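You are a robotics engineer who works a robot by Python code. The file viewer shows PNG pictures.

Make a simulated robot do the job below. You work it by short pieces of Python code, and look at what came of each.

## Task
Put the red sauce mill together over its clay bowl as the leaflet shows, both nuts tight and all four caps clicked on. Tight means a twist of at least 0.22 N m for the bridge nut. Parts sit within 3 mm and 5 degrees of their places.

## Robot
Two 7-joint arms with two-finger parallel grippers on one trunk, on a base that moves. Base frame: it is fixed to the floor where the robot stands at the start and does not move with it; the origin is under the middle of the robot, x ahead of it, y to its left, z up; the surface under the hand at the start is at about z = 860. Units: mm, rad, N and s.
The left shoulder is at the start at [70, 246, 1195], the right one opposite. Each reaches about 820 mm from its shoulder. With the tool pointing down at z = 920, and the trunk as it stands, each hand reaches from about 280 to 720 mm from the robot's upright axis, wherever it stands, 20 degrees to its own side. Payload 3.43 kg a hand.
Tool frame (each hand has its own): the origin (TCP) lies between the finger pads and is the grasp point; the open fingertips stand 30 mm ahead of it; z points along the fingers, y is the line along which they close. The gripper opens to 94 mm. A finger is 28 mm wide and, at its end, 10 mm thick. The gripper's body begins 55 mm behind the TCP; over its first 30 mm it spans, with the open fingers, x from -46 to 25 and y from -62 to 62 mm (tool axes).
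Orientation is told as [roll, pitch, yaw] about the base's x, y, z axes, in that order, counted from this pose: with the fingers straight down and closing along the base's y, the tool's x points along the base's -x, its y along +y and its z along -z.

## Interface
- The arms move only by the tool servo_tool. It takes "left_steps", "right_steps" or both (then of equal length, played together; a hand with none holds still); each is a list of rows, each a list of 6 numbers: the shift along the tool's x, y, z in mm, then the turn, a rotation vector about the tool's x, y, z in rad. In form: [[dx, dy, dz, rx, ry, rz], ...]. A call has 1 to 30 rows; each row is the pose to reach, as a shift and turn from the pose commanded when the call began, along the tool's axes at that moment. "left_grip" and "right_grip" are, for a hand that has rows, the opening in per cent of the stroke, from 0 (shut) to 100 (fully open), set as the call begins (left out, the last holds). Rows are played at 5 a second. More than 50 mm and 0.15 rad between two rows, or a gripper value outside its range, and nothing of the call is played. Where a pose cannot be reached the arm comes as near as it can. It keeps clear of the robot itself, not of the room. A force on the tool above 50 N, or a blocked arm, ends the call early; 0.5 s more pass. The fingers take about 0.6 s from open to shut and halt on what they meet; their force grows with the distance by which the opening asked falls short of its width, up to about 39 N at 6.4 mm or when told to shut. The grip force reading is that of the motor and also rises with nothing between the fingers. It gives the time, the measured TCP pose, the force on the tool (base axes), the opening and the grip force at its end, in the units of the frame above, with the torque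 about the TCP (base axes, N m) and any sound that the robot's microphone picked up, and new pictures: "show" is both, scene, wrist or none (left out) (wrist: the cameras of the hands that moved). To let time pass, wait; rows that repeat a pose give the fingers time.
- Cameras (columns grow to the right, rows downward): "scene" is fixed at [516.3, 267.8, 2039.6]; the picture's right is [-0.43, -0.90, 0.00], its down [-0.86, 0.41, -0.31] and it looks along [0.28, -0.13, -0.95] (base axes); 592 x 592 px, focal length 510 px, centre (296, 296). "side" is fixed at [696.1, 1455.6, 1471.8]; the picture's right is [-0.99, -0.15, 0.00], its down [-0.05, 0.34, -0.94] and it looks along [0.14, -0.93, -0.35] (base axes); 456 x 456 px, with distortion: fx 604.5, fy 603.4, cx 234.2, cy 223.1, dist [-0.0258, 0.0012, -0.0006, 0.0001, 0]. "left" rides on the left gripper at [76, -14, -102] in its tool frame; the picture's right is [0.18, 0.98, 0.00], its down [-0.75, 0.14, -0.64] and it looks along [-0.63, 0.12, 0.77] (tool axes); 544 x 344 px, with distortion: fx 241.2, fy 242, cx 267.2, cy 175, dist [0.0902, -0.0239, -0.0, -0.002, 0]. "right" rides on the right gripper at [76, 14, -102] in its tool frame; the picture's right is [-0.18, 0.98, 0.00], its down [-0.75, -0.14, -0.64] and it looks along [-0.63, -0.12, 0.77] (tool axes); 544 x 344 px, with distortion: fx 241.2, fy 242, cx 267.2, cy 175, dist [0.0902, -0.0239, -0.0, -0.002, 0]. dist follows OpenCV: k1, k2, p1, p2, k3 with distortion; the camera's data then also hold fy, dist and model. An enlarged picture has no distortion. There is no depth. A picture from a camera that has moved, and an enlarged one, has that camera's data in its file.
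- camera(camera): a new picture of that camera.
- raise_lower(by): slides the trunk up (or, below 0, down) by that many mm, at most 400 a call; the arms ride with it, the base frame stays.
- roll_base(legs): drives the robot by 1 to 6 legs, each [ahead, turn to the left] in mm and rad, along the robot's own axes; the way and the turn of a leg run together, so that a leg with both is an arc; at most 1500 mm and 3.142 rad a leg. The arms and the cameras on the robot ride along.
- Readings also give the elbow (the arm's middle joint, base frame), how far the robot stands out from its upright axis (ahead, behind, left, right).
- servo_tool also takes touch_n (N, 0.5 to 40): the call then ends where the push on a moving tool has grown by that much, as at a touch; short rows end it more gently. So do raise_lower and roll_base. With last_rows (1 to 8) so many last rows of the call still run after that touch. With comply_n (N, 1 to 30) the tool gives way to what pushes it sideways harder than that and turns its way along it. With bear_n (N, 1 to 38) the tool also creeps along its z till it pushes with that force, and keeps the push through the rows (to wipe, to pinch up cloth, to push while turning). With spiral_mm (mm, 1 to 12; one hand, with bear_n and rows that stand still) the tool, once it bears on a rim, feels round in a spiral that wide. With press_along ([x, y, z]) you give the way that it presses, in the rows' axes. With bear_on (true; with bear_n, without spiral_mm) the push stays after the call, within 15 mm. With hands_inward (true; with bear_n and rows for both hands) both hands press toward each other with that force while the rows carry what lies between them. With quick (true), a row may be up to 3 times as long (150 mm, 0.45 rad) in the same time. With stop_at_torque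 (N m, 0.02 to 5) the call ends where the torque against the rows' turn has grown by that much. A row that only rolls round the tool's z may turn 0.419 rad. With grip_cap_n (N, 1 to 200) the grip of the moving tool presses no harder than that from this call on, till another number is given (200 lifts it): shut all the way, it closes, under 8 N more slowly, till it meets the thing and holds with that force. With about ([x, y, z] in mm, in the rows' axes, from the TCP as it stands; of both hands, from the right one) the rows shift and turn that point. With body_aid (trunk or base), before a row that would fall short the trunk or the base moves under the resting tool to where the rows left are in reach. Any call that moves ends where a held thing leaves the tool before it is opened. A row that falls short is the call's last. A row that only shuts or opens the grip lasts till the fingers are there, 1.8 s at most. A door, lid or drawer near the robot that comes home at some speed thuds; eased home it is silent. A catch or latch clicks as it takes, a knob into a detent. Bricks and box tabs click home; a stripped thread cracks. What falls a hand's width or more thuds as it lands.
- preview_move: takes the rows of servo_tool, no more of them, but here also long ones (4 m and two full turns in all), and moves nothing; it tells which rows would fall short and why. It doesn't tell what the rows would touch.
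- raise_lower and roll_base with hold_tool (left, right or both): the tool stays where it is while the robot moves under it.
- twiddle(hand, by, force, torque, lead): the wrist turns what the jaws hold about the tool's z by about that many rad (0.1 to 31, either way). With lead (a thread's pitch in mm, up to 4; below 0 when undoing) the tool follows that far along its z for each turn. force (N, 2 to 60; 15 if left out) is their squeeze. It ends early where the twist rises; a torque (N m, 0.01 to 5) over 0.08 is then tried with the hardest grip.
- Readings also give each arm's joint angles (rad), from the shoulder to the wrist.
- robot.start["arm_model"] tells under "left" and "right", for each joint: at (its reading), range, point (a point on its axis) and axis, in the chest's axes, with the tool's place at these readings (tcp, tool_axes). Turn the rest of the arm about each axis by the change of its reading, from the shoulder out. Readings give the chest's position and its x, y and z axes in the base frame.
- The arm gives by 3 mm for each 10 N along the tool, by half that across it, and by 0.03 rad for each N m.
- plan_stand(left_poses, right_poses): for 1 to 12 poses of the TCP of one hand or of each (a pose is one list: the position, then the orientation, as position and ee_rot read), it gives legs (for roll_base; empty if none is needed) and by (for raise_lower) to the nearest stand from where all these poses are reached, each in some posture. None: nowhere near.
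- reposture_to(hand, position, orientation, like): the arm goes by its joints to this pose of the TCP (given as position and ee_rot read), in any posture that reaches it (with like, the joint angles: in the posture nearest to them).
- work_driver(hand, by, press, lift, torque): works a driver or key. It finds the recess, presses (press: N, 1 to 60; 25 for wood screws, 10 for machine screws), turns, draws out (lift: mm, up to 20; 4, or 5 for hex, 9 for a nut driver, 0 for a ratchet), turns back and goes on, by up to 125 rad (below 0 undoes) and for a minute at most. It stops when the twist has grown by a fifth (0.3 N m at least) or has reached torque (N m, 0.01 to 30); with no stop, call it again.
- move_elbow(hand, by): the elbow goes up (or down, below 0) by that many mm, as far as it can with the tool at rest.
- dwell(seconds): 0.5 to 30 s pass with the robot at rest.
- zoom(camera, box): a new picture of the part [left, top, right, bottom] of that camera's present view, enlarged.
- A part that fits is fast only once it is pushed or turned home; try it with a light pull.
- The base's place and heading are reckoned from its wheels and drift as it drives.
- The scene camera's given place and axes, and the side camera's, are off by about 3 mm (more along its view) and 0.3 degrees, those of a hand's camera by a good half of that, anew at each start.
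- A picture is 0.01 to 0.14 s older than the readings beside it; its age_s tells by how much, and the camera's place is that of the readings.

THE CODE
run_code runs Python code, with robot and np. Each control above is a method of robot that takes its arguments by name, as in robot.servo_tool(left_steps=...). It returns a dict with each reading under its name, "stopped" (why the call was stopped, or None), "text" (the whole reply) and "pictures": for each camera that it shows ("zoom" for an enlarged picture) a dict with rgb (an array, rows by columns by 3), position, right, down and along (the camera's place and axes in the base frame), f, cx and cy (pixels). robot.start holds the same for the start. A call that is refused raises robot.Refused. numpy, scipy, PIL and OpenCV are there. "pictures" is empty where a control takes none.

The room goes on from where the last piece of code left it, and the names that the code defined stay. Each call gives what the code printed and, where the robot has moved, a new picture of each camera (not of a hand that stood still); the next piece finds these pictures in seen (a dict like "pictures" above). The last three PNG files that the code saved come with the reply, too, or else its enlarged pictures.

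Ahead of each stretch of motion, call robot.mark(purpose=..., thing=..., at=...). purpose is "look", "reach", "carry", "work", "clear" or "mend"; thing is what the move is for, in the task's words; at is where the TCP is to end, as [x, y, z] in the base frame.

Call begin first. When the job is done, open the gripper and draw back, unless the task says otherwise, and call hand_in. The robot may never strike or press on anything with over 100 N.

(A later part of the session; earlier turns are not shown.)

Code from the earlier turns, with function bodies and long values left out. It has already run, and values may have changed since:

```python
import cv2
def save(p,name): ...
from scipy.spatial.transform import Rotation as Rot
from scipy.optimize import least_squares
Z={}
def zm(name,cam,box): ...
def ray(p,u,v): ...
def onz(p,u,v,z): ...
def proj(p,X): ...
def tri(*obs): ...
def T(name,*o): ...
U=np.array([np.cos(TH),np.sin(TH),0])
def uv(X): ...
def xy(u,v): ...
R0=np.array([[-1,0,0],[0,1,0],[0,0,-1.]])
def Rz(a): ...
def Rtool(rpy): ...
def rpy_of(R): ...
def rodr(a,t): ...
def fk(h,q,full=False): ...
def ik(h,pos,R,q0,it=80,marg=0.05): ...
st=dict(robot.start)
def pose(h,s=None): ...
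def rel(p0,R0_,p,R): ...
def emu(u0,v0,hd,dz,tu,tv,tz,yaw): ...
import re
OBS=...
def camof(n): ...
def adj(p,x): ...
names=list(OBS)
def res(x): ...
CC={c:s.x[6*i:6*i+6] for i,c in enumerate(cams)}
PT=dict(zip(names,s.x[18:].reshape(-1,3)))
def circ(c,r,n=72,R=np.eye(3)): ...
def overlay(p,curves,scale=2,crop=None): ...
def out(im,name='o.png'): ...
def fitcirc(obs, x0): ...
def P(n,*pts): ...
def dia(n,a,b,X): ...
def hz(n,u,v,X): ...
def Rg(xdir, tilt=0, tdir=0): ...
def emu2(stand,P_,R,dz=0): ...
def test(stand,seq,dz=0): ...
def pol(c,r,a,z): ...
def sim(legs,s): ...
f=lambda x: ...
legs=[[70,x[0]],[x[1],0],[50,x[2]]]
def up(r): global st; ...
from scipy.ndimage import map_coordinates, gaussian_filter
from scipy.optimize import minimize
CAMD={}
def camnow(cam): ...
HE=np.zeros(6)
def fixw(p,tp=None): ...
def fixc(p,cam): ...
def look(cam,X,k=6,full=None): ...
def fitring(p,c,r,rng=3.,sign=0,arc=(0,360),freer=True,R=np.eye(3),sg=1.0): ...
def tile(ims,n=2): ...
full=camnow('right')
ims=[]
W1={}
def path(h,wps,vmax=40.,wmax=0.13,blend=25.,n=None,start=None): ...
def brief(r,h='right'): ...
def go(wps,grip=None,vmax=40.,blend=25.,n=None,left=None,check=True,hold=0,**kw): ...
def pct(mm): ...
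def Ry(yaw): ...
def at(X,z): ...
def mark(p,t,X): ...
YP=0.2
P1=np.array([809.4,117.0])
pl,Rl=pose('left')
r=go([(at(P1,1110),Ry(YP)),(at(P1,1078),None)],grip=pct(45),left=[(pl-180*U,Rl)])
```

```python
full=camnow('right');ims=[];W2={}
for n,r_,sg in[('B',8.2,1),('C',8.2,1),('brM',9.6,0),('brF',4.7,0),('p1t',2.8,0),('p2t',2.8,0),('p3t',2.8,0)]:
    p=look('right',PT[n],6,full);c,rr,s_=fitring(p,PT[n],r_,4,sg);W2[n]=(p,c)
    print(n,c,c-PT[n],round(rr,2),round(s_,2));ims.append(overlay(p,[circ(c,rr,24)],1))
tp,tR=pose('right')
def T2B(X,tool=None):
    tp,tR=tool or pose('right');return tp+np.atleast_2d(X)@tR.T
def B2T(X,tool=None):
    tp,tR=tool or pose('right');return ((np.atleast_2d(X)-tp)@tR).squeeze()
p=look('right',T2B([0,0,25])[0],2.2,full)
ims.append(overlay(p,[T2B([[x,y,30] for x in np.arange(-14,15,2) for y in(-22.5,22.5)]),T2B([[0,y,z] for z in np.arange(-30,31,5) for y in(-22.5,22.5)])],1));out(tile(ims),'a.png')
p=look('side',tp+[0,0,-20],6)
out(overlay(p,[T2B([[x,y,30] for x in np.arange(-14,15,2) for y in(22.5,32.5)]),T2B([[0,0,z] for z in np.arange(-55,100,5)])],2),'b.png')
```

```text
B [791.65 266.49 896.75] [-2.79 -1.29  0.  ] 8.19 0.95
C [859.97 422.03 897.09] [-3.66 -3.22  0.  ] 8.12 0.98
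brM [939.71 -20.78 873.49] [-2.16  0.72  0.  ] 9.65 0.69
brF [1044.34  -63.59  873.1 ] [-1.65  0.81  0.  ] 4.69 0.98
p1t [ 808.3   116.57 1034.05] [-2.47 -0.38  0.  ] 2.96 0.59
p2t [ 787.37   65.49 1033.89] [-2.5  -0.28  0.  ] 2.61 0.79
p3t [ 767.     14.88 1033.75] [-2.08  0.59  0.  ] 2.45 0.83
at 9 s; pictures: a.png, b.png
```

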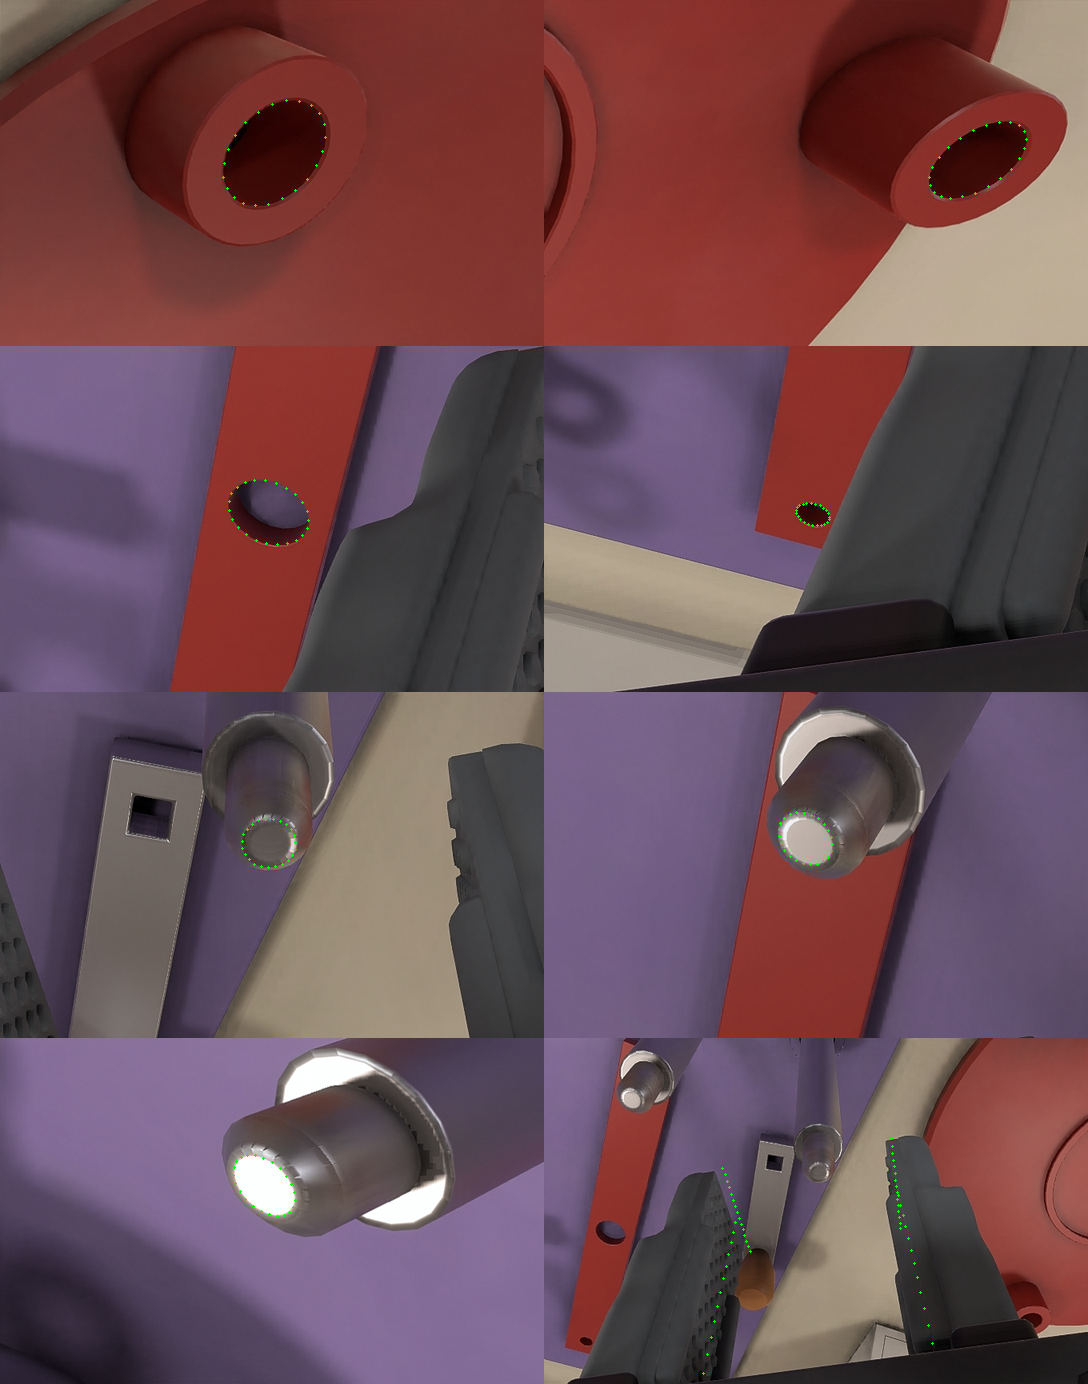

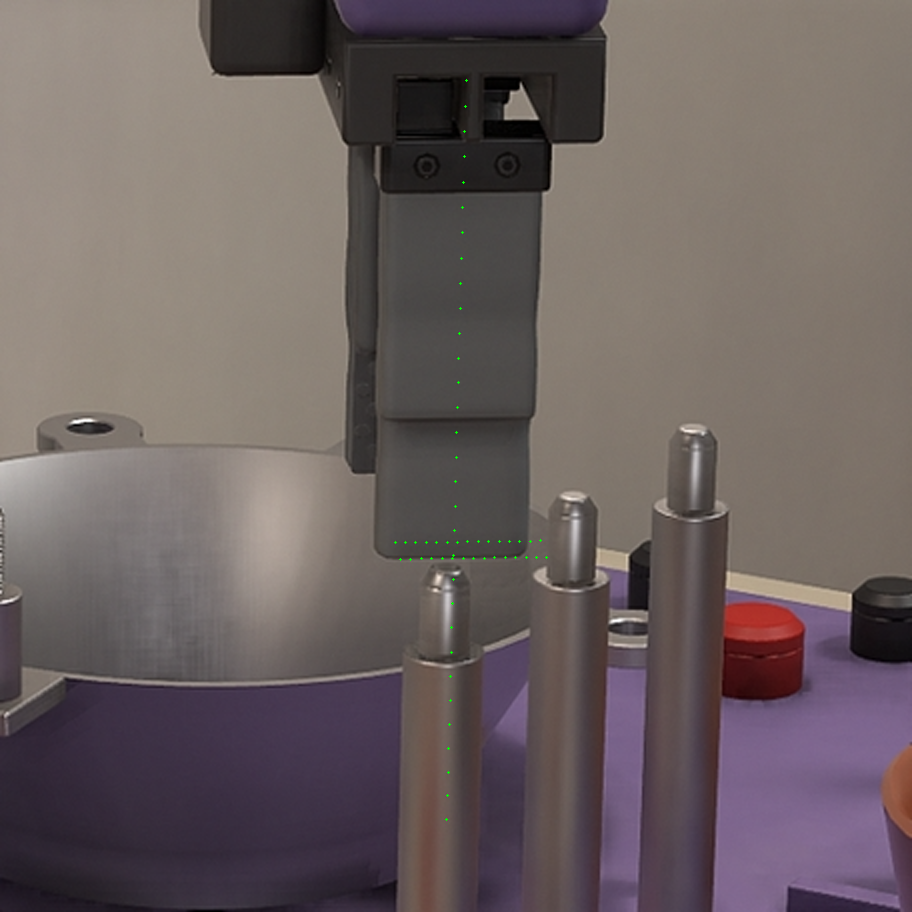

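```python
f1=look('right',T2B([0,-22.5,28])[0],5,full);f2=look('right',T2B([0,22.5,28])[0],5,full)
def zbox(cam,u,v,k):
    H,W={'right':(344,544),'scene':(592,592),'side':(456,456)}[cam];w,h=W/k/2,H/k/2
    u=np.clip(u,w,W-w);v=np.clip(v,h,H-h)
    return fixc(robot.zoom(camera=cam,box=[float(u-w),float(v-h),float(u+w),float(v+h)])['pictures']['zoom'],cam)
f3=zbox('right',138,248,5);f4=zbox('right',360,222,5)
def fing(w): return [T2B([[x,y,30] for x in np.arange(-14,15,2) for y in(-w/2,w/2)]),T2B([[14,y,z] for z in np.arange(-30,31,2) for y in(-w/2,w/2)])]
out(tile([overlay(f,fing(45.1),2) for f in(f1,f2)],1),'a.png');out(tile([f3['rgb'],f4['rgb']],1),'b.png')
```

```text
at 9 s; pictures: a.png, b.png
```

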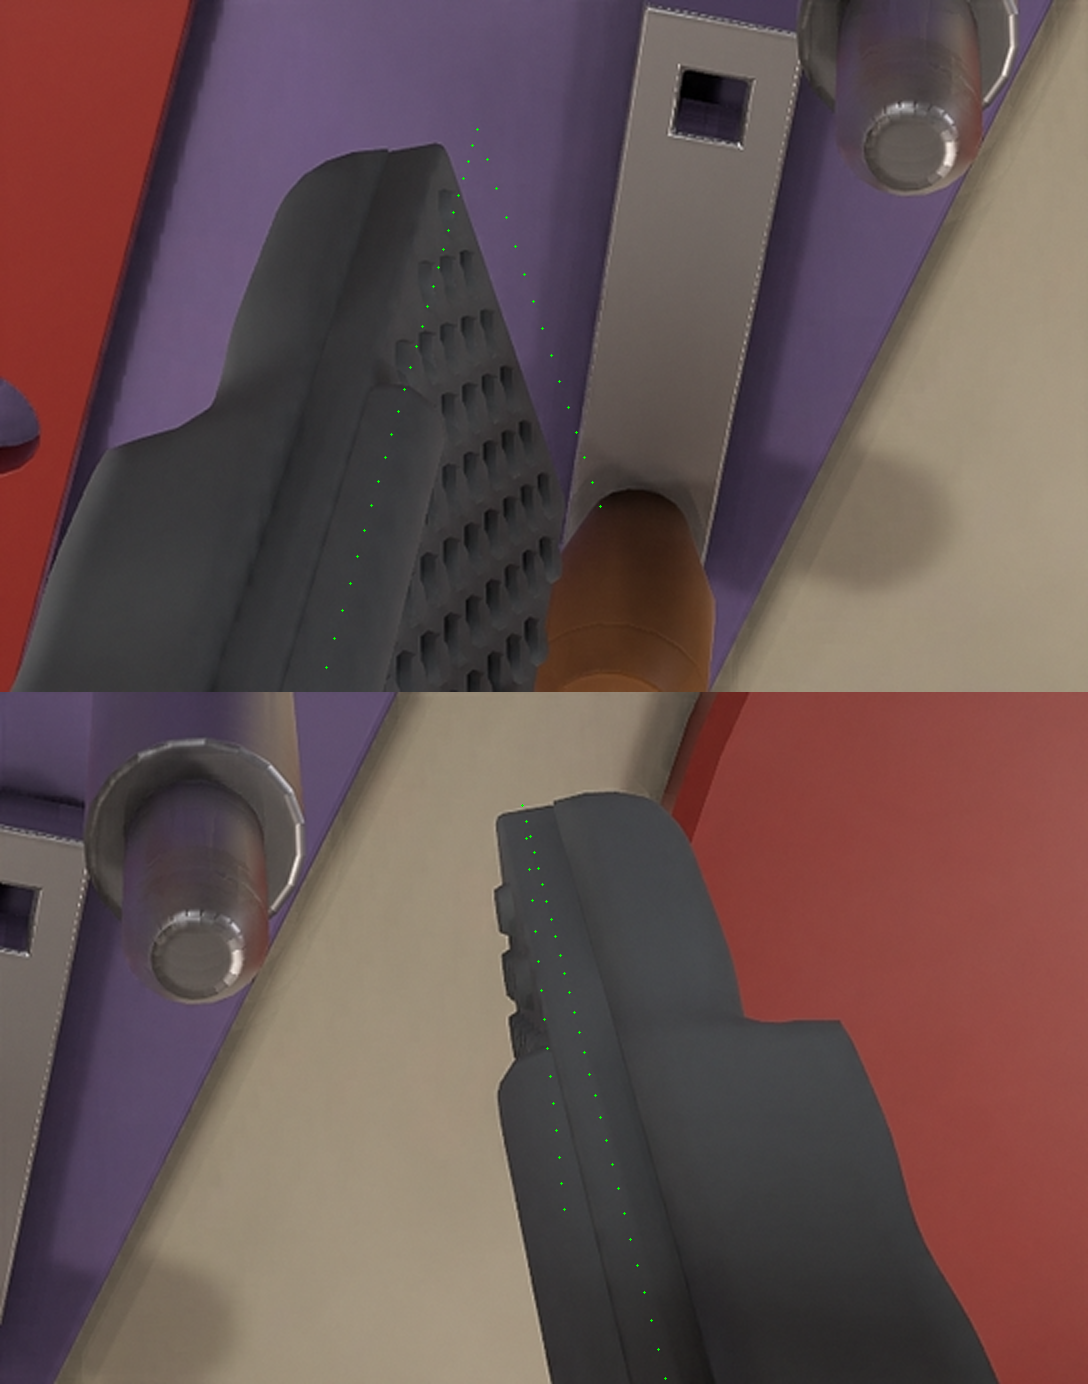

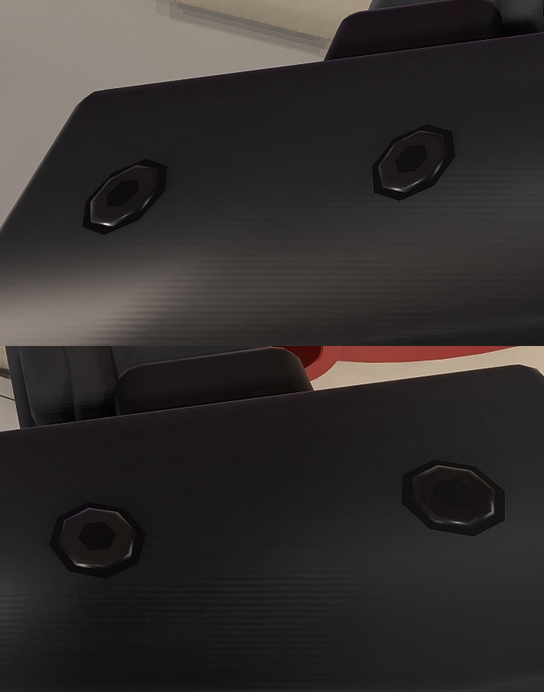

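```python
sfin=look('side',tp+[0,0,-20],6)
def rawof(p,cam): return p['raw'] if cam=='right' else adj(adj(p,np.r_[0,0,0,-CC[cam][3:]]),np.r_[-CC[cam][:3],0,0,0])
# observation list: (point name, camera, raw picture, tool pose, epoch, uv, sigma)
OB=[]
T0=pose('right',robot.start)
for n in names:
    for a,u,v in OBS[n]: OB.append((n,camof(a),Z[a],T0,0,np.array([u,v]),1.0 if camof(a)!='right' else 1.3))
for Wd in(W1,W2):
    for n,(p,c) in Wd.items():
        if Wd is W1 and n in('brN','p2t'): continue
        w=proj(p,c)
        if Wd is W2 and n=='p1t': w=np.array([269.,842-692+0.])
        OB.append((n,'right',p['raw'],p['tool'],1,w,1.5 if n[0]!='p' else 2.5))
SYM=[((f1,220.25,72.25),(f2,248.75,62.75),[13.5,22.55,30],[.7,.7,.3],1.5),((f1,106.75,202.25),(f2,371.75,162.75),[13,33,5],[9,9,9],2.5),((f1,55.75,224.75),(f2,419.25,164.25),[13,38,3],[9,9,9],2.5),
 ((f3,124,197),(f4,453,152),[22,45,-62],[5,9,9],1.5),((f3,413,162),(f4,97,194),[22,22,-62],[5,9,9],1.5)]
TF=[(rawof(sfin,'side'),pose('right'),np.array([0,31.5,30]),np.array([225.5,278.7]),np.array([1.,3.]))]
def planar(p,d):
    R=Rz(d[2]);q=dict(p);c=np.array([850,150,0.]);q['position']=R@(np.array(p['position'])-c)+c+[d[0],d[1],0]
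    for k in('right','down','along'): q[k]=R@np.array(p[k])
    return q
def BA(verbose=True):
    global HE,PT,CC
    nm=sorted({o[0] for o in OB});idx={n:i for i,n in enumerate(nm)};ns=len(SYM)*3
    def rs(x,split=False):
        he,dr,C=x[:6],x[6:9],{'scene':x[9:15],'side':x[15:21]};Sy=x[21:21+ns].reshape(-1,3);P_=x[21+ns:].reshape(-1,3);r=[]
        def wc(raw,tool): return adj(raw,np.r_[tool[1]@he[:3],tool[1]@he[3:]])
        for n,cam,raw,tool,ep,w,sg in OB:
            p=wc(raw,tool) if cam=='right' else adj(raw,C[cam])
            if cam=='right' and ep==0: p=planar(p,dr)
            r+=list((proj(p,P_[idx[n]])-w)/sg)
        if split: return np.array(r).reshape(-1,2)
        for (a,b,pr,ps,sg),X in zip(SYM,Sy):
            for (f,u,v),s_ in((a,-1),(b,1)): r+=list((proj(wc(f['raw'],f['tool']),T2B(X*[1,s_,1],f['tool']))-[u,v])/sg)
            r+=list((X-pr)/ps)
        for raw,tool,X,w,sg in TF: r+=list((proj(adj(raw,C['side']),T2B(X,tool))-w)/sg)
        r+=list(he[:3]/1.7)+list(he[3:]/.003)+list(dr/[5,5,.01])
        for c in C: r+=list(C[c][:3]/4.5)+list(C[c][3:]/.007)
        return np.array(r)
    x0=np.r_[HE,0,0,0,CC['scene'],CC['side'],np.array([s[2] for s in SYM],float).ravel(),np.array([PT[n] for n in nm]).ravel()]
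    sc=np.r_[1,1,1,.002,.002,.002,1,1,.002,np.tile([1,1,1,.002,.002,.002],2),np.ones(len(x0)-21)]
    s=least_squares(rs,x0,x_scale=sc,loss='soft_l1',f_scale=2,max_nfev=30)
    HE=s.x[:6];CC['scene']=s.x[9:15];CC['side']=s.x[15:21]
    old=dict(PT);PT.update(dict(zip(nm,s.x[21+ns:].reshape(-1,3))))
    sd=np.sqrt(np.diag(np.linalg.inv(s.jac.T@s.jac)))
    print('HE',HE[:3],np.degrees(HE[3:]),'sd',sd[:3],np.degrees(sd[3:6]),'drift',s.x[6:8],np.degrees(s.x[8]),'rms',np.sqrt((s.fun**2).mean()))
    if verbose:
        print({c:(CC[c][:3],np.degrees(CC[c][3:])) for c in('scene','side')});print(s.x[21:21+ns].reshape(-1,3))
        for o,e in zip(OB,rs(s.x,True)):
            if np.abs(e).max()>1.8: print('  res',o[0],o[1],o[4],e)
        for n in nm: print(n,PT[n],PT[n]-old[n])
BA()
```

```text
HE [ 1.25  2.15 -2.25] [-0.14  0.09  0.25] sd [0.48 0.3  0.94] [0.07 0.1  0.08] drift [-2.46 -0.19] 0.11493216378919416 rms 0.5476369132529094
{'scene': (array([-0.76, -0.22, -3.46]), array([ 0.07, -0.03, -0.15])), 'side': (array([-2.02,  3.08,  1.46]), array([0.1 , 0.15, 0.02]))}
[[ 13.95  23.38  30.02]
 [ 12.    33.42   6.87]
 [ 13.79  37.21   1.6 ]
 [ 24.3   39.5  -63.77]
 [ 24.16  21.73 -63.63]]
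  res cap3 right 0 [0.99 1.91]
A [994.37 273.33 897.09] [-3.61  1.32  0.48]
B [790.73 269.71 897.37] [-3.72  1.94  0.62]
C [860.43 426.65 897.42] [-3.2   1.41  0.33]
brF [1041.46  -62.68  874.09] [-4.52  1.71  0.99]
brM [937.48 -19.68 874.3 ] [-4.39  1.82  0.81]
brN [833.45  23.29 874.5 ] [-4.19  1.8   0.73]
cap2 [ 789.85 -372.46  878.91] [-4.72  1.98 -0.43]
cap3 [ 728.77 -346.9   883.42] [-4.86  2.76  0.94]
capN [715.42 158.75 884.65] [-3.78  2.07  0.93]
crH [882.75  92.82 877.62] [-4.08  1.66  0.74]
earL [ 988.83 -134.42  931.86] [-4.66  1.68  0.75]
earN [ 786.56 -157.52  932.23] [-4.54  1.99  0.68]
earR [ 934.01 -298.15  931.79] [-5.    2.11  0.8 ]
nutF [1021.8    23.78  886.77] [-4.33  1.51  0.79]
nutN [764.95 133.44 887.24] [-3.95  1.81  0.66]
p1t [ 806.87  118.41 1034.71] [-3.9   1.46  0.66]
p2t [ 785.81   66.94 1034.32] [-4.06  1.17  0.44]
p3t [ 764.95   15.87 1034.26] [-4.13  1.58  0.51]
red [ 762.42 -313.38  884.98] [-4.91  2.44  0.8 ]
rot [ 667.19 -247.53  993.16] [-4.66  2.11  0.51]
sieve [ 516.77 -206.13  883.78] [-4.38  2.32  0.57]
spacer [ 692.93 -311.98  884.05] [-4.9   2.42  0.5 ]
spring [ 709.6  -168.09  904.97] [-4.44  2.07  0.34]
studL [928.47 -86.36 976.33] [-4.48  1.58  0.66]
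studR [ 856.75 -299.82  975.79] [-4.91  2.12  0.72]
wL [1096.78   23.19  870.34] [-4.44  1.5   0.84]
at 9 s; pictures: 102_zoom.png
```

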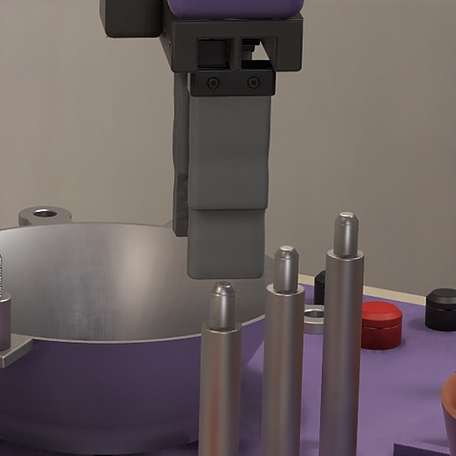

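```python
def grip(mm,**kw):
    r=up(robot.servo_tool(right_steps=[[0.]*6],right_grip=pct(mm),**kw));brief(r);return r
P1=PT['p1t']
go([(at(P1,1050),Ry(YP)),(at(P1,1005),None)],vmax=30)
grip(0)
tp,tR=pose('right')
p=look('right',T2B([0,0,0])[0],2.5);out(overlay(p,[T2B([[0,0,z] for z in np.arange(-30,140,5)])],2),'a.png')
```

```text
t 10.4 stop: None pos [ 805.6  120.7 1006.8] rpy [0.003, 0.0, 0.196] F [0.7, 0.4, -0.5] T [0.0, -0.04, 0.0] w 45.1 g 0.0 q [2.766, 0.705, 0.098, 2.093, -0.658, -1.052, 0.827] trunk 1193.3
   > right joints allow a turn about the tool's z of: [3.316, -4.189]
t 10.9 stop: None pos [ 805.2  119.2 1005.9] rpy [-0.001, -0.002, 0.198] F [1.4, -1.7, 0.4] T [-0.15, -0.04, -0.02] w 15.2 g 38.7 q [2.766, 0.703, 0.096, 2.094, -0.66, -1.052, 0.829] trunk 1193.3
   > right joints allow a turn about the tool's z of: [3.316, -4.189]
at 11 s; pictures: scene, right, side, a.png
```

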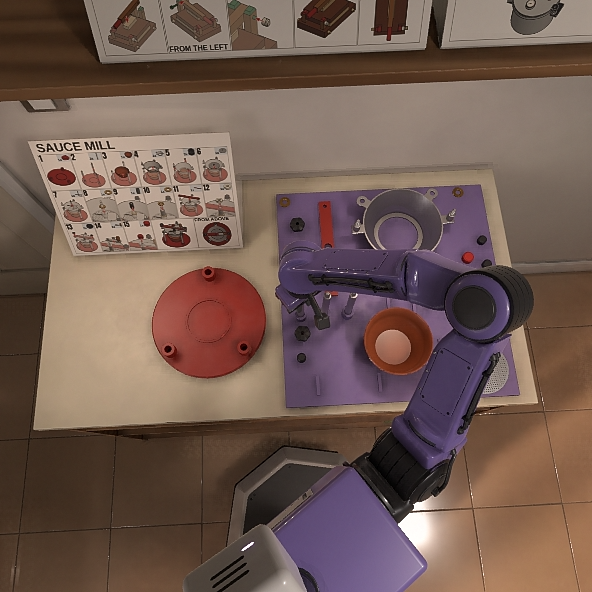

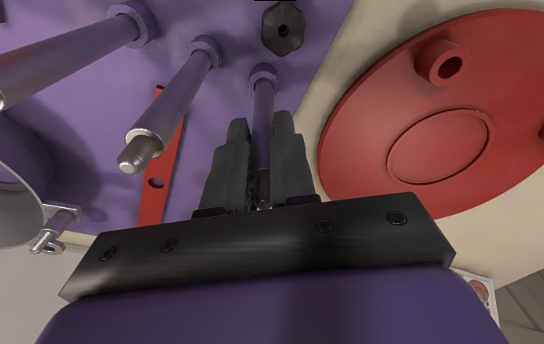

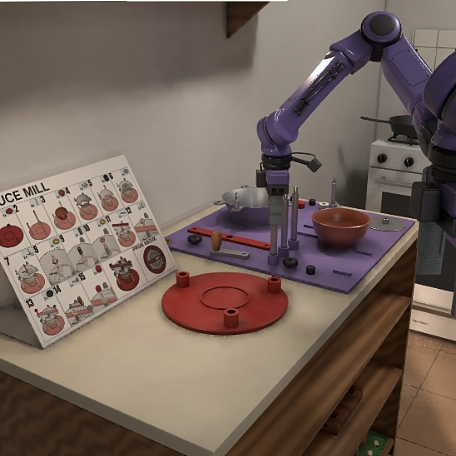

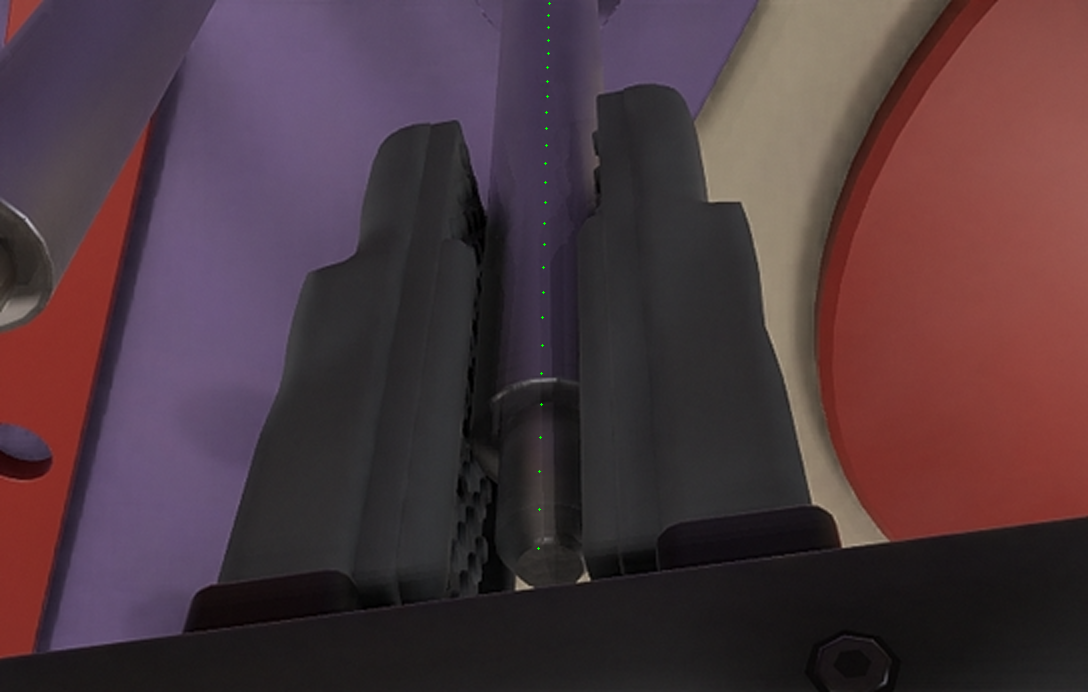

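```python
CMD=[np.array([806.5,119.7,1006.1]),Ry(0.197)]
def go(wps,grip=None,vmax=40.,blend=25.,n=None,check=True,hold=0,**kw):
    global CMD
    rows=path('right',wps,vmax,blend=blend,n=n,start=CMD);rows+=[rows[-1]]*hold;a=dict(right_steps=rows)
    if check:
        t=robot.preview_move(**a)['text']
        if 'every row is in reach' not in t: print('PREVIEW:',t);raise RuntimeError('not in reach')
    if grip is not None: a['right_grip']=pct(grip)
    r=up(robot.servo_tool(**a,**kw));brief(r)
    l=np.array(rows[-1]);CMD=[CMD[0]+CMD[1]@l[:3],CMD[1]@Rot.from_rotvec(l[3:]).as_matrix()]
    m=pose('right')
    if r['stopped'] or np.linalg.norm(m[0]-CMD[0])>4 or 'bear_n' in kw: CMD=[m[0],m[1]];print('   (cmd rebased)')
    else: print('   err',m[0]-CMD[0],np.round(Rot.from_matrix(m[1]@CMD[1].T).as_rotvec(),4).tolist())
    return r
def brief(r,h='right'):
    print('t',r['t'],'stop:',r['stopped'],'pos',np.array(r[h+'_position']),'rpy',np.round(r[h+'_ee_rot'],3).tolist(),'F',r[h+'_ft_force'],'T',r[h+'_wrist_torque'],'w',r[h+'_width'],'g',r[h+'_grasp_force'],'q',np.round(r[h+'_joint angles'],2).tolist(),'trunk',r['chest position'][2])
    for l in r['text'].split('\n'):
        if l.strip() and not re.match(r'(t:|left_|right_|trunk travel|robot x|stands out|chest |left joints|right joints)',l): print('   >',l)
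mark('carry','post',at(PT['A'],1008))
off=np.array([-1.3,0,0])
go([(at(CMD[0],1070),None),(at(PT['A']+off,1062),Ry(YP)),(at(PT['A']+off,1046),None)],blend=20)
def postview(S_):
    tp,tR=pose('right')
    pw=look('right',at(S_,903),6);ps=look('side',at(S_,925),6)
    c,rr,s_=fitring(pw,S_,15,3,0);print('socket',c,rr,s_)
    return pw,ps
pw,ps=postview(PT['A'])
bot=T2B([0,0,139])[0]
out(overlay(pw,[circ(PT['A'],8.2,36),circ(PT['A'],15,36),circ(bot,7.7,24)],2),'a.png');out(overlay(ps,[circ(PT['A'],8.2,36),circ(bot,7.7,24)],2),'b.png')
```

```text
t 13.6 stop: None pos [ 991.7  272.2 1045.6] rpy [0.006, -0.002, 0.197] F [1.1, -0.3, 0.2] T [0.0, 0.03, 0.0] w 15.1 g 38.5 q [2.1, 0.21, 0.51, 1.0, -0.14, -1.48, 0.76] trunk 1195.2
   err [-1.37 -1.13 -0.4 ] [0.0063, -0.0008, -0.003]
socket [992.19 274.04 897.09] 14.819245827617742 0.3354017692600877
at 14 s; pictures: scene, right, side, a.png, b.png
```

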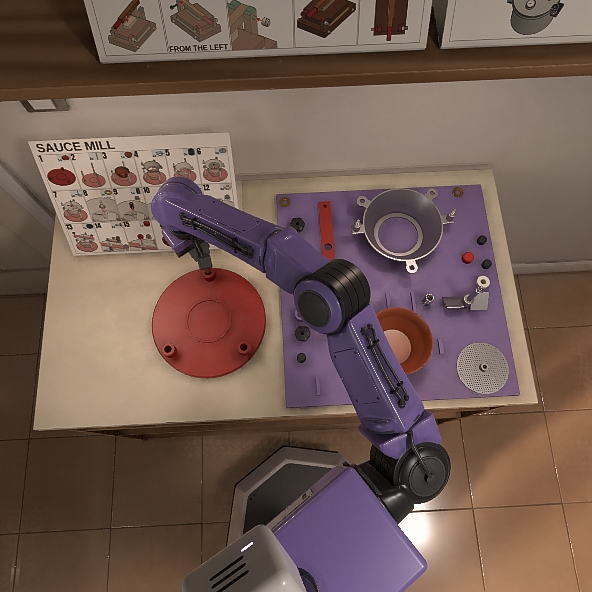

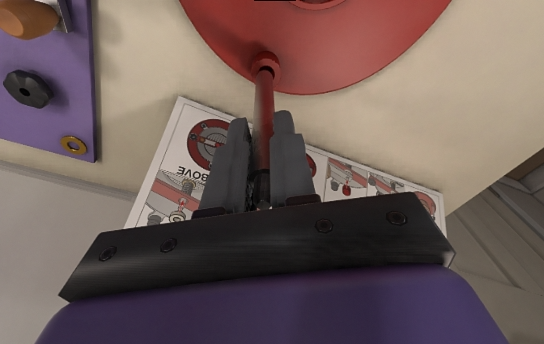

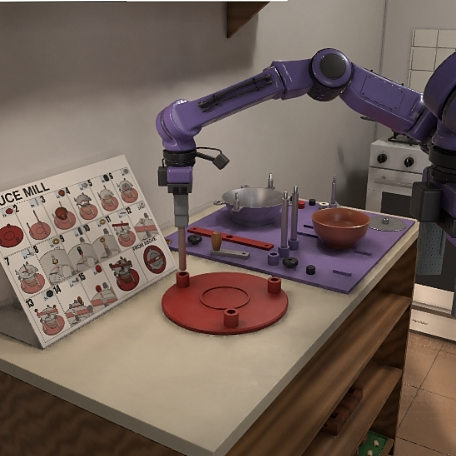

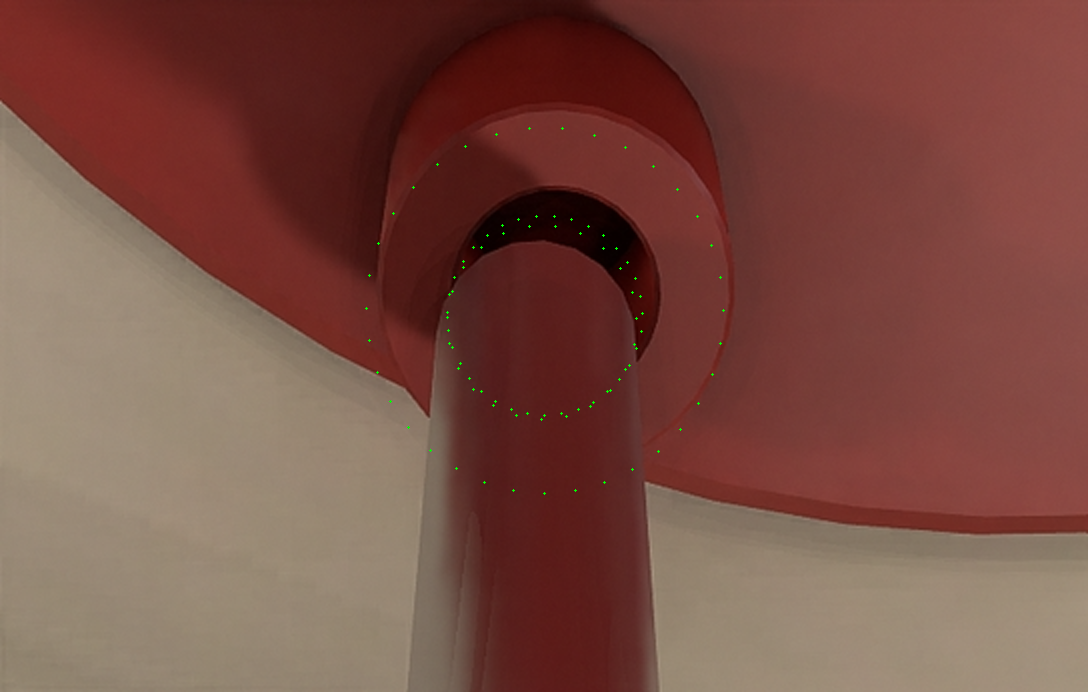

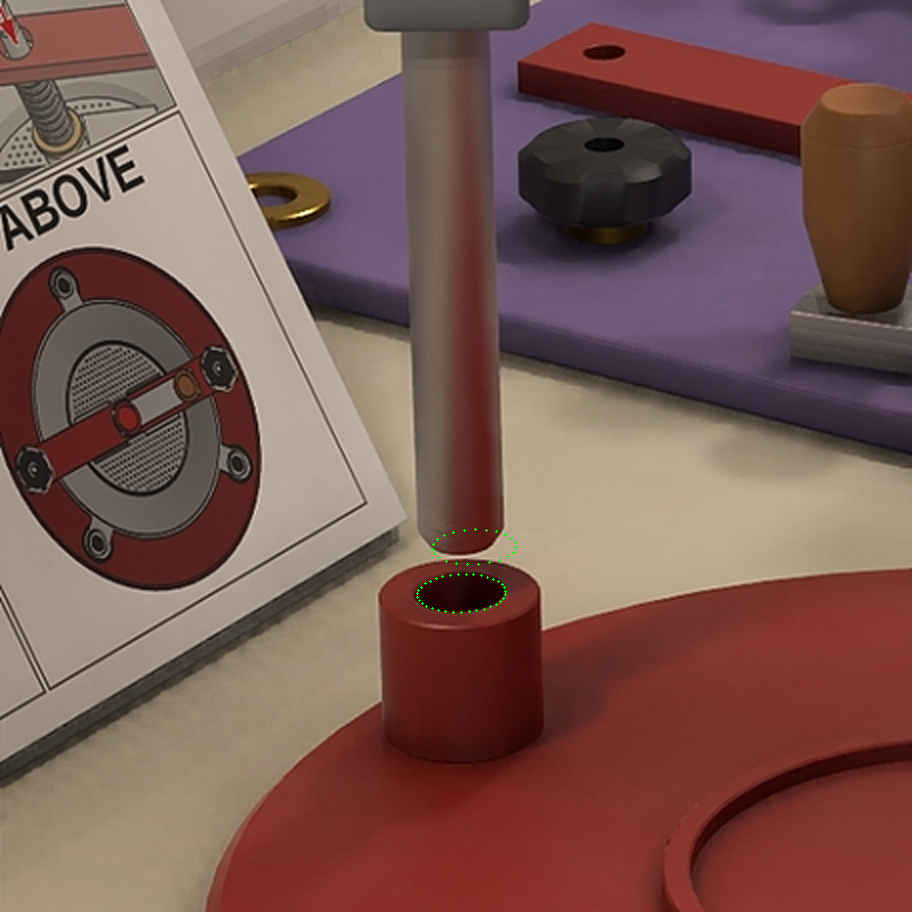

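```python
tp,tR=pose('right')
c=CMD[0]+1.5*tR[:,1]+0.3*np.array([1,0,0])
r=go([(at(c,1041),None),(at(c,1000),None)],vmax=5,blend=2,touch_n=12)
print(r['text'])
```

```text
t 16.7 stop: stopped in row 12 (right hand): the force on the tool changed by as much as was asked; the commanded pose now lies on the row's line, as far along as the tool got pos [ 992.8  276.  1009.5] rpy [0.002, 0.001, 0.198] F [-0.3, -1.5, 3.3] T [-0.13, 0.06, -0.01] w 15.1 g 38.7 q [2.04, 0.21, 0.51, 0.99, -0.18, -1.41, 0.74] trunk 1192.4
   > stopped in row 12 (right hand): the force on the tool changed by as much as was asked; the commanded pose now lies on the row's line, as far along as the tool got
   (cmd rebased)
t: 16.7
left_position: [552.8, 825.0, 1193.7]
left_ee_rot: [-0.001, 0.0, 0.227]
left_ft_force: [-0.5, 0.1, 0.6]
left_wrist_torque: [0.01, 0.0, 0.03]
left_width: 94.1
left_grasp_force: 0.1
left_joint angles: [2.962, -0.339, -0.815, 2.046, 0.81, -1.477, -0.508]
left_elbow: [412.5, 528.6, 1467.3]
right_position: [992.8, 276.0, 1009.5]
right_ee_rot: [0.002, 0.001, 0.198]
right_ft_force: [-0.3, -1.5, 3.3]
right_wrist_torque: [-0.13, 0.06, -0.01]
right_width: 15.1
right_grasp_force: 38.7
right_joint angles: [2.04, 0.208, 0.508, 0.988, -0.182, -1.412, 0.744]
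right_elbow: [710.1, 124.5, 1299.9]
right joints allow a turn about the tool's z of: [2.618, -4.189]
trunk travel left (down, up): [-773.0, 67.0]
robot x, y, heading: [317.8, 332.3, 0.232]
stands out: [706.0, 272.0, 488.0, 364.0]
chest position: [315.8, 334.1, 1192.4]
chest axes: [[0.9744, 0.2249, 0.0002], [-0.2249, 0.9744, 0.0001], [-0.0001, -0.0002, 1.0]]
stopped in row 12 (right hand): the force on the tool changed by as much as was asked; the commanded pose now lies on the row's line, as far along as the tool got
at 17 s; pictures: scene, right, side
```

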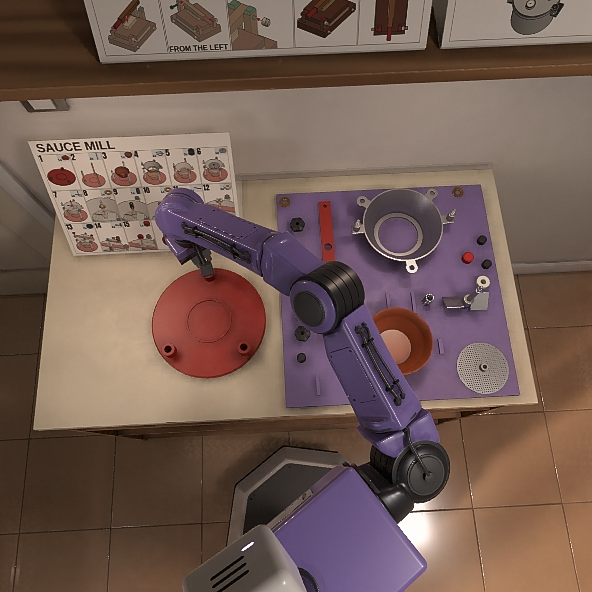

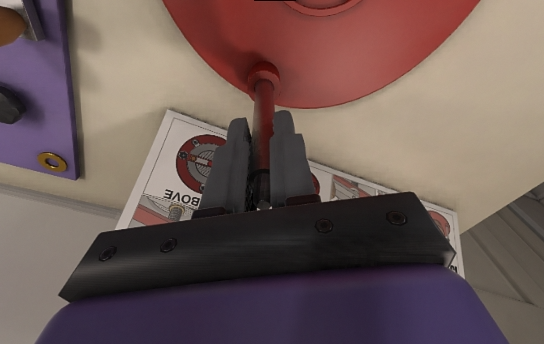

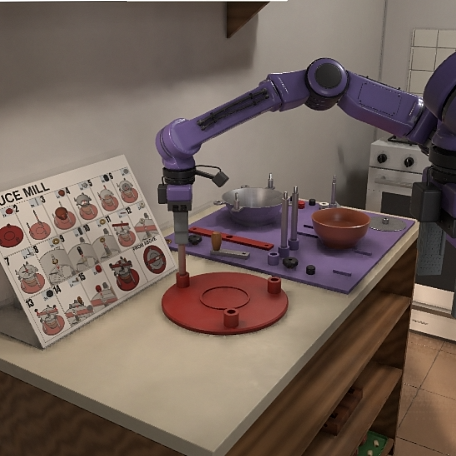

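```python
def raw(rows,**kw):
    global CMD
    r=up(robot.servo_tool(right_steps=[[float(x) for x in w] for w in rows],**kw));brief(r)
    l=np.array(rows[-1],float);CMD=[CMD[0]+CMD[1]@l[:3],CMD[1]@Rot.from_rotvec(l[3:]).as_matrix()];m=pose('right')
    if r['stopped'] or 'bear_n' in kw or np.linalg.norm(m[0]-CMD[0])>6: CMD=[m[0],m[1]]
    return r
CMD=[np.array([c[0],c[1],1009.0]),Ry(YP)]
mark('work','post',at(c,1008))
r=raw([[0]*6]*5,bear_n=22)
```

```text
t 17.9 stop: None pos [ 991.2  275.1 1009.1] rpy [-0.002, -0.013, 0.197] F [1.2, -1.7, 20.8] T [-0.19, -0.04, -0.02] w 15.1 g 39.2 q [2.04, 0.21, 0.5, 1.0, -0.19, -1.39, 0.74] trunk 1193.3
at 18 s; pictures: scene, left, side
```

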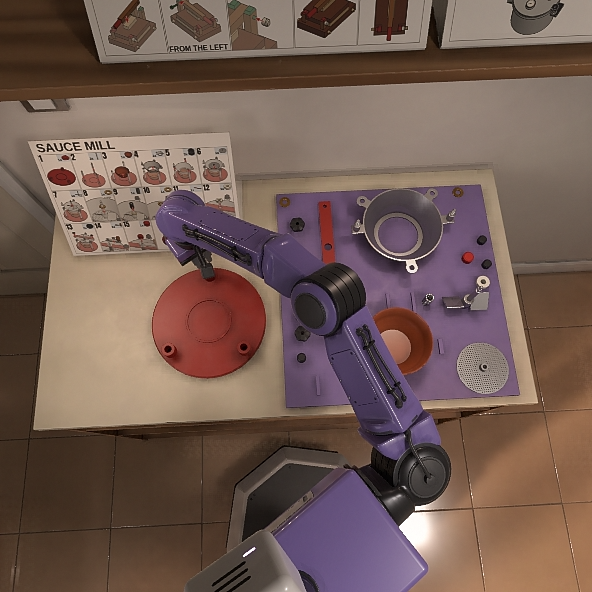

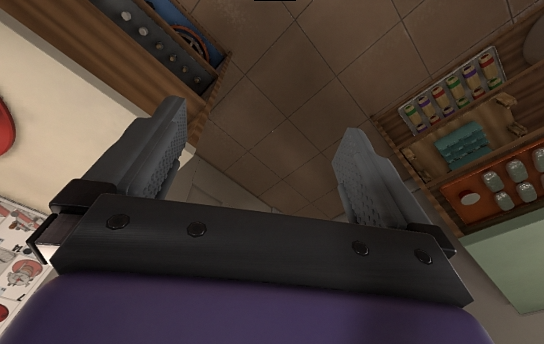

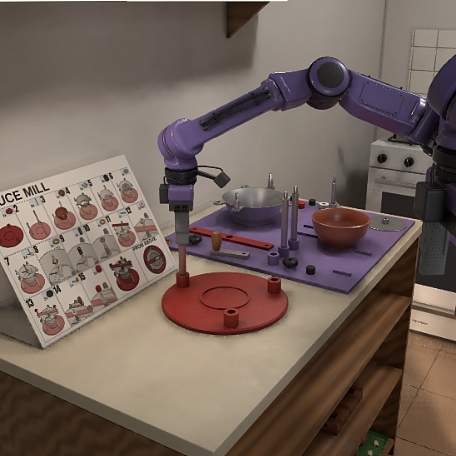

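```python
r=raw([[0,0,-1,0,0,0],[0,0,-2,0,0,0],[0,0,-3,0,0,0],[0,0,-3,0,0,0],[0,0,-3,0,0,0]])
ps=look('side',at(PT['A'],925),6)
```

```text
t 19.0 stop: None pos [ 991.2  275.  1007.8] rpy [-0.002, -0.004, 0.197] F [-0.8, -2.2, 15.7] T [-0.23, 0.15, 0.0] w 15.1 g 38.4 q [2.04, 0.2, 0.5, 0.99, -0.18, -1.4, 0.74] trunk 1191.9
at 19 s; pictures: scene, side, 123_zoom.png
```

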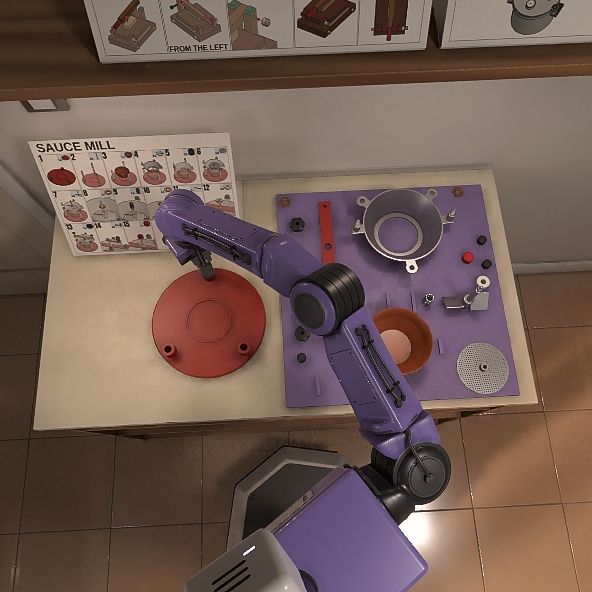

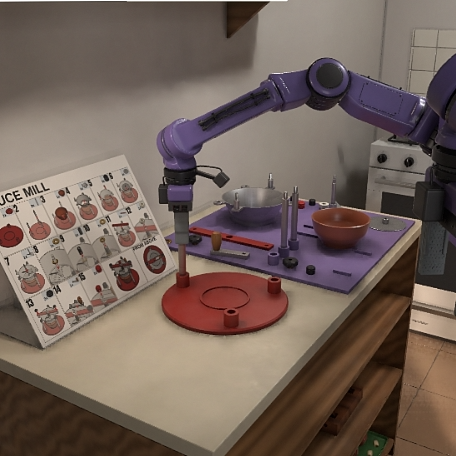

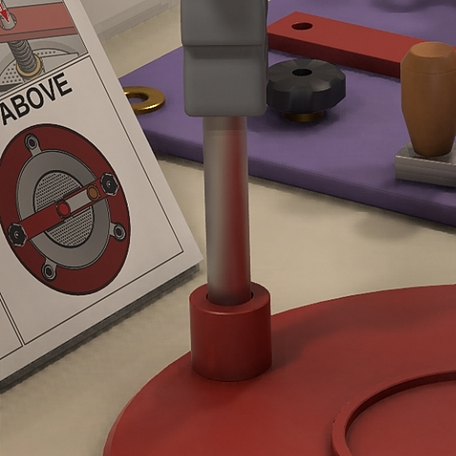

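```python
r=raw([[0,0,-3,0,0,0],[0,0,-6,0,0,0],[0,0,-8,0,0,0],[0,0,-8,0,0,0],[0,0,-8,0,0,0]])
ps=look('side',at(PT['A'],925),6)
```

```text
t 20.1 stop: None pos [ 991.5  274.8 1007.9] rpy [0.0, -0.002, 0.197] F [1.3, -1.6, 1.6] T [-0.09, -0.04, 0.01] w 15.1 g 38.3 q [2.05, 0.21, 0.5, 1.0, -0.18, -1.4, 0.74] trunk 1193.6
at 20 s; pictures: scene, side, 127_zoom.png
```

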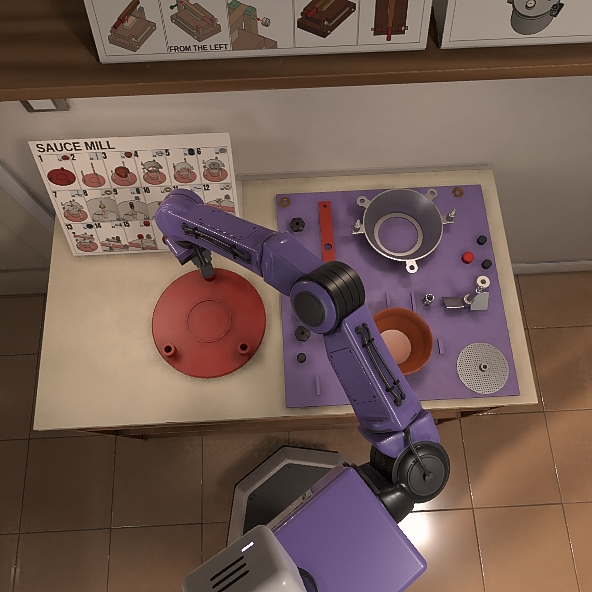

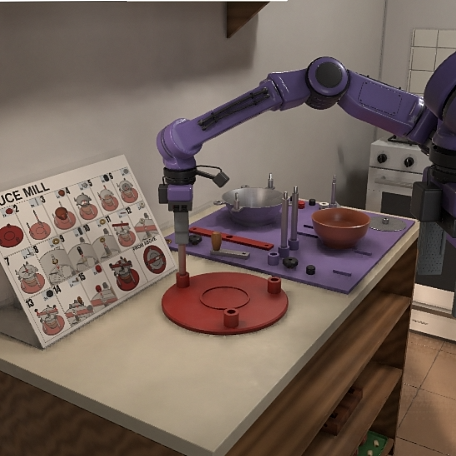

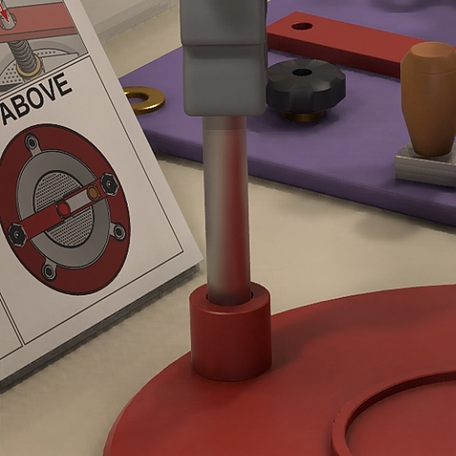

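```python
r=raw([[0,0,-2,0,0,0],[0,0,-3.5,0,0,0],[0,0,-3.5,0,0,0],[0,0,-3.5,0,0,0]])
ps=look('side',at(PT['A'],925),6)
```

```text
t 21.0 stop: None pos [ 991.8  275.4 1011.9] rpy [0.003, -0.001, 0.198] F [-0.5, -0.1, -2.1] T [-0.06, -0.01, 0.0] w 15.1 g 39.2 q [2.05, 0.21, 0.5, 1.0, -0.18, -1.41, 0.74] trunk 1193.7
at 21 s; pictures: scene, side, 131_zoom.png
```

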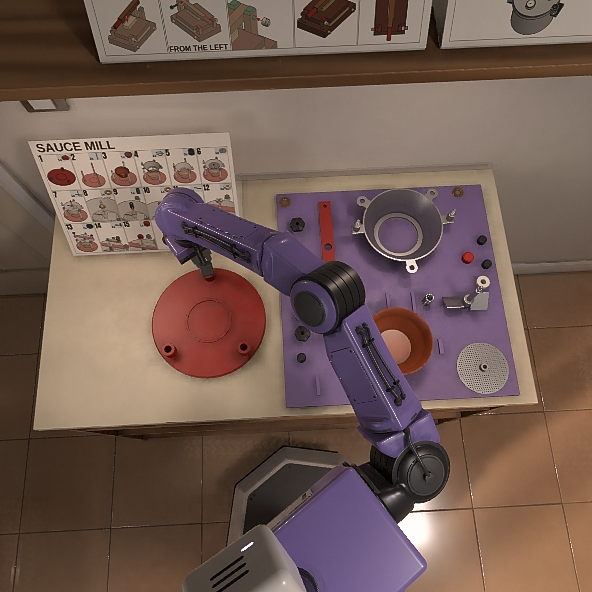

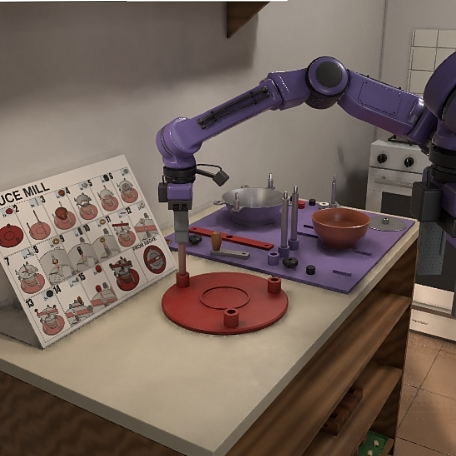

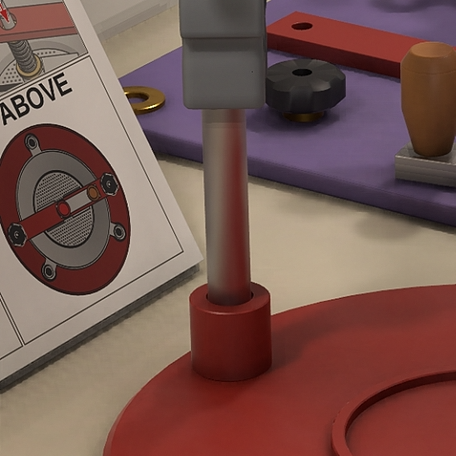

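```python
p=fixw(W1['B'][0]['raw'],W1['B'][0]['tool'])
for z in (873,869,865,861): print(z,proj(p,circ(at(PT['B'],z),8.2))[:,1].max())
print('rim',proj(p,circ(PT['B'],8.2))[:,1].max())
im=p['rgb'][0:170,190:360].astype(float);out(cv2.resize(np.clip((im/255)**.55*300,0,255).astype(np.uint8),None,fx=4,fy=4,interpolation=cv2.INTER_CUBIC),'a.png')
print(p['rgb'][95:140:2,271,0])
```

```text
873 111.96037427356953
869 109.04576447878958
865 106.18432198036703
861 103.37460513830581
rim 130.95694002677988
[ 18  13   9   9   7   6   5   5   7  24  33  38  42  47  50  51  52  54  55  72  88 117 115]
at 21 s; pictures: a.png
```

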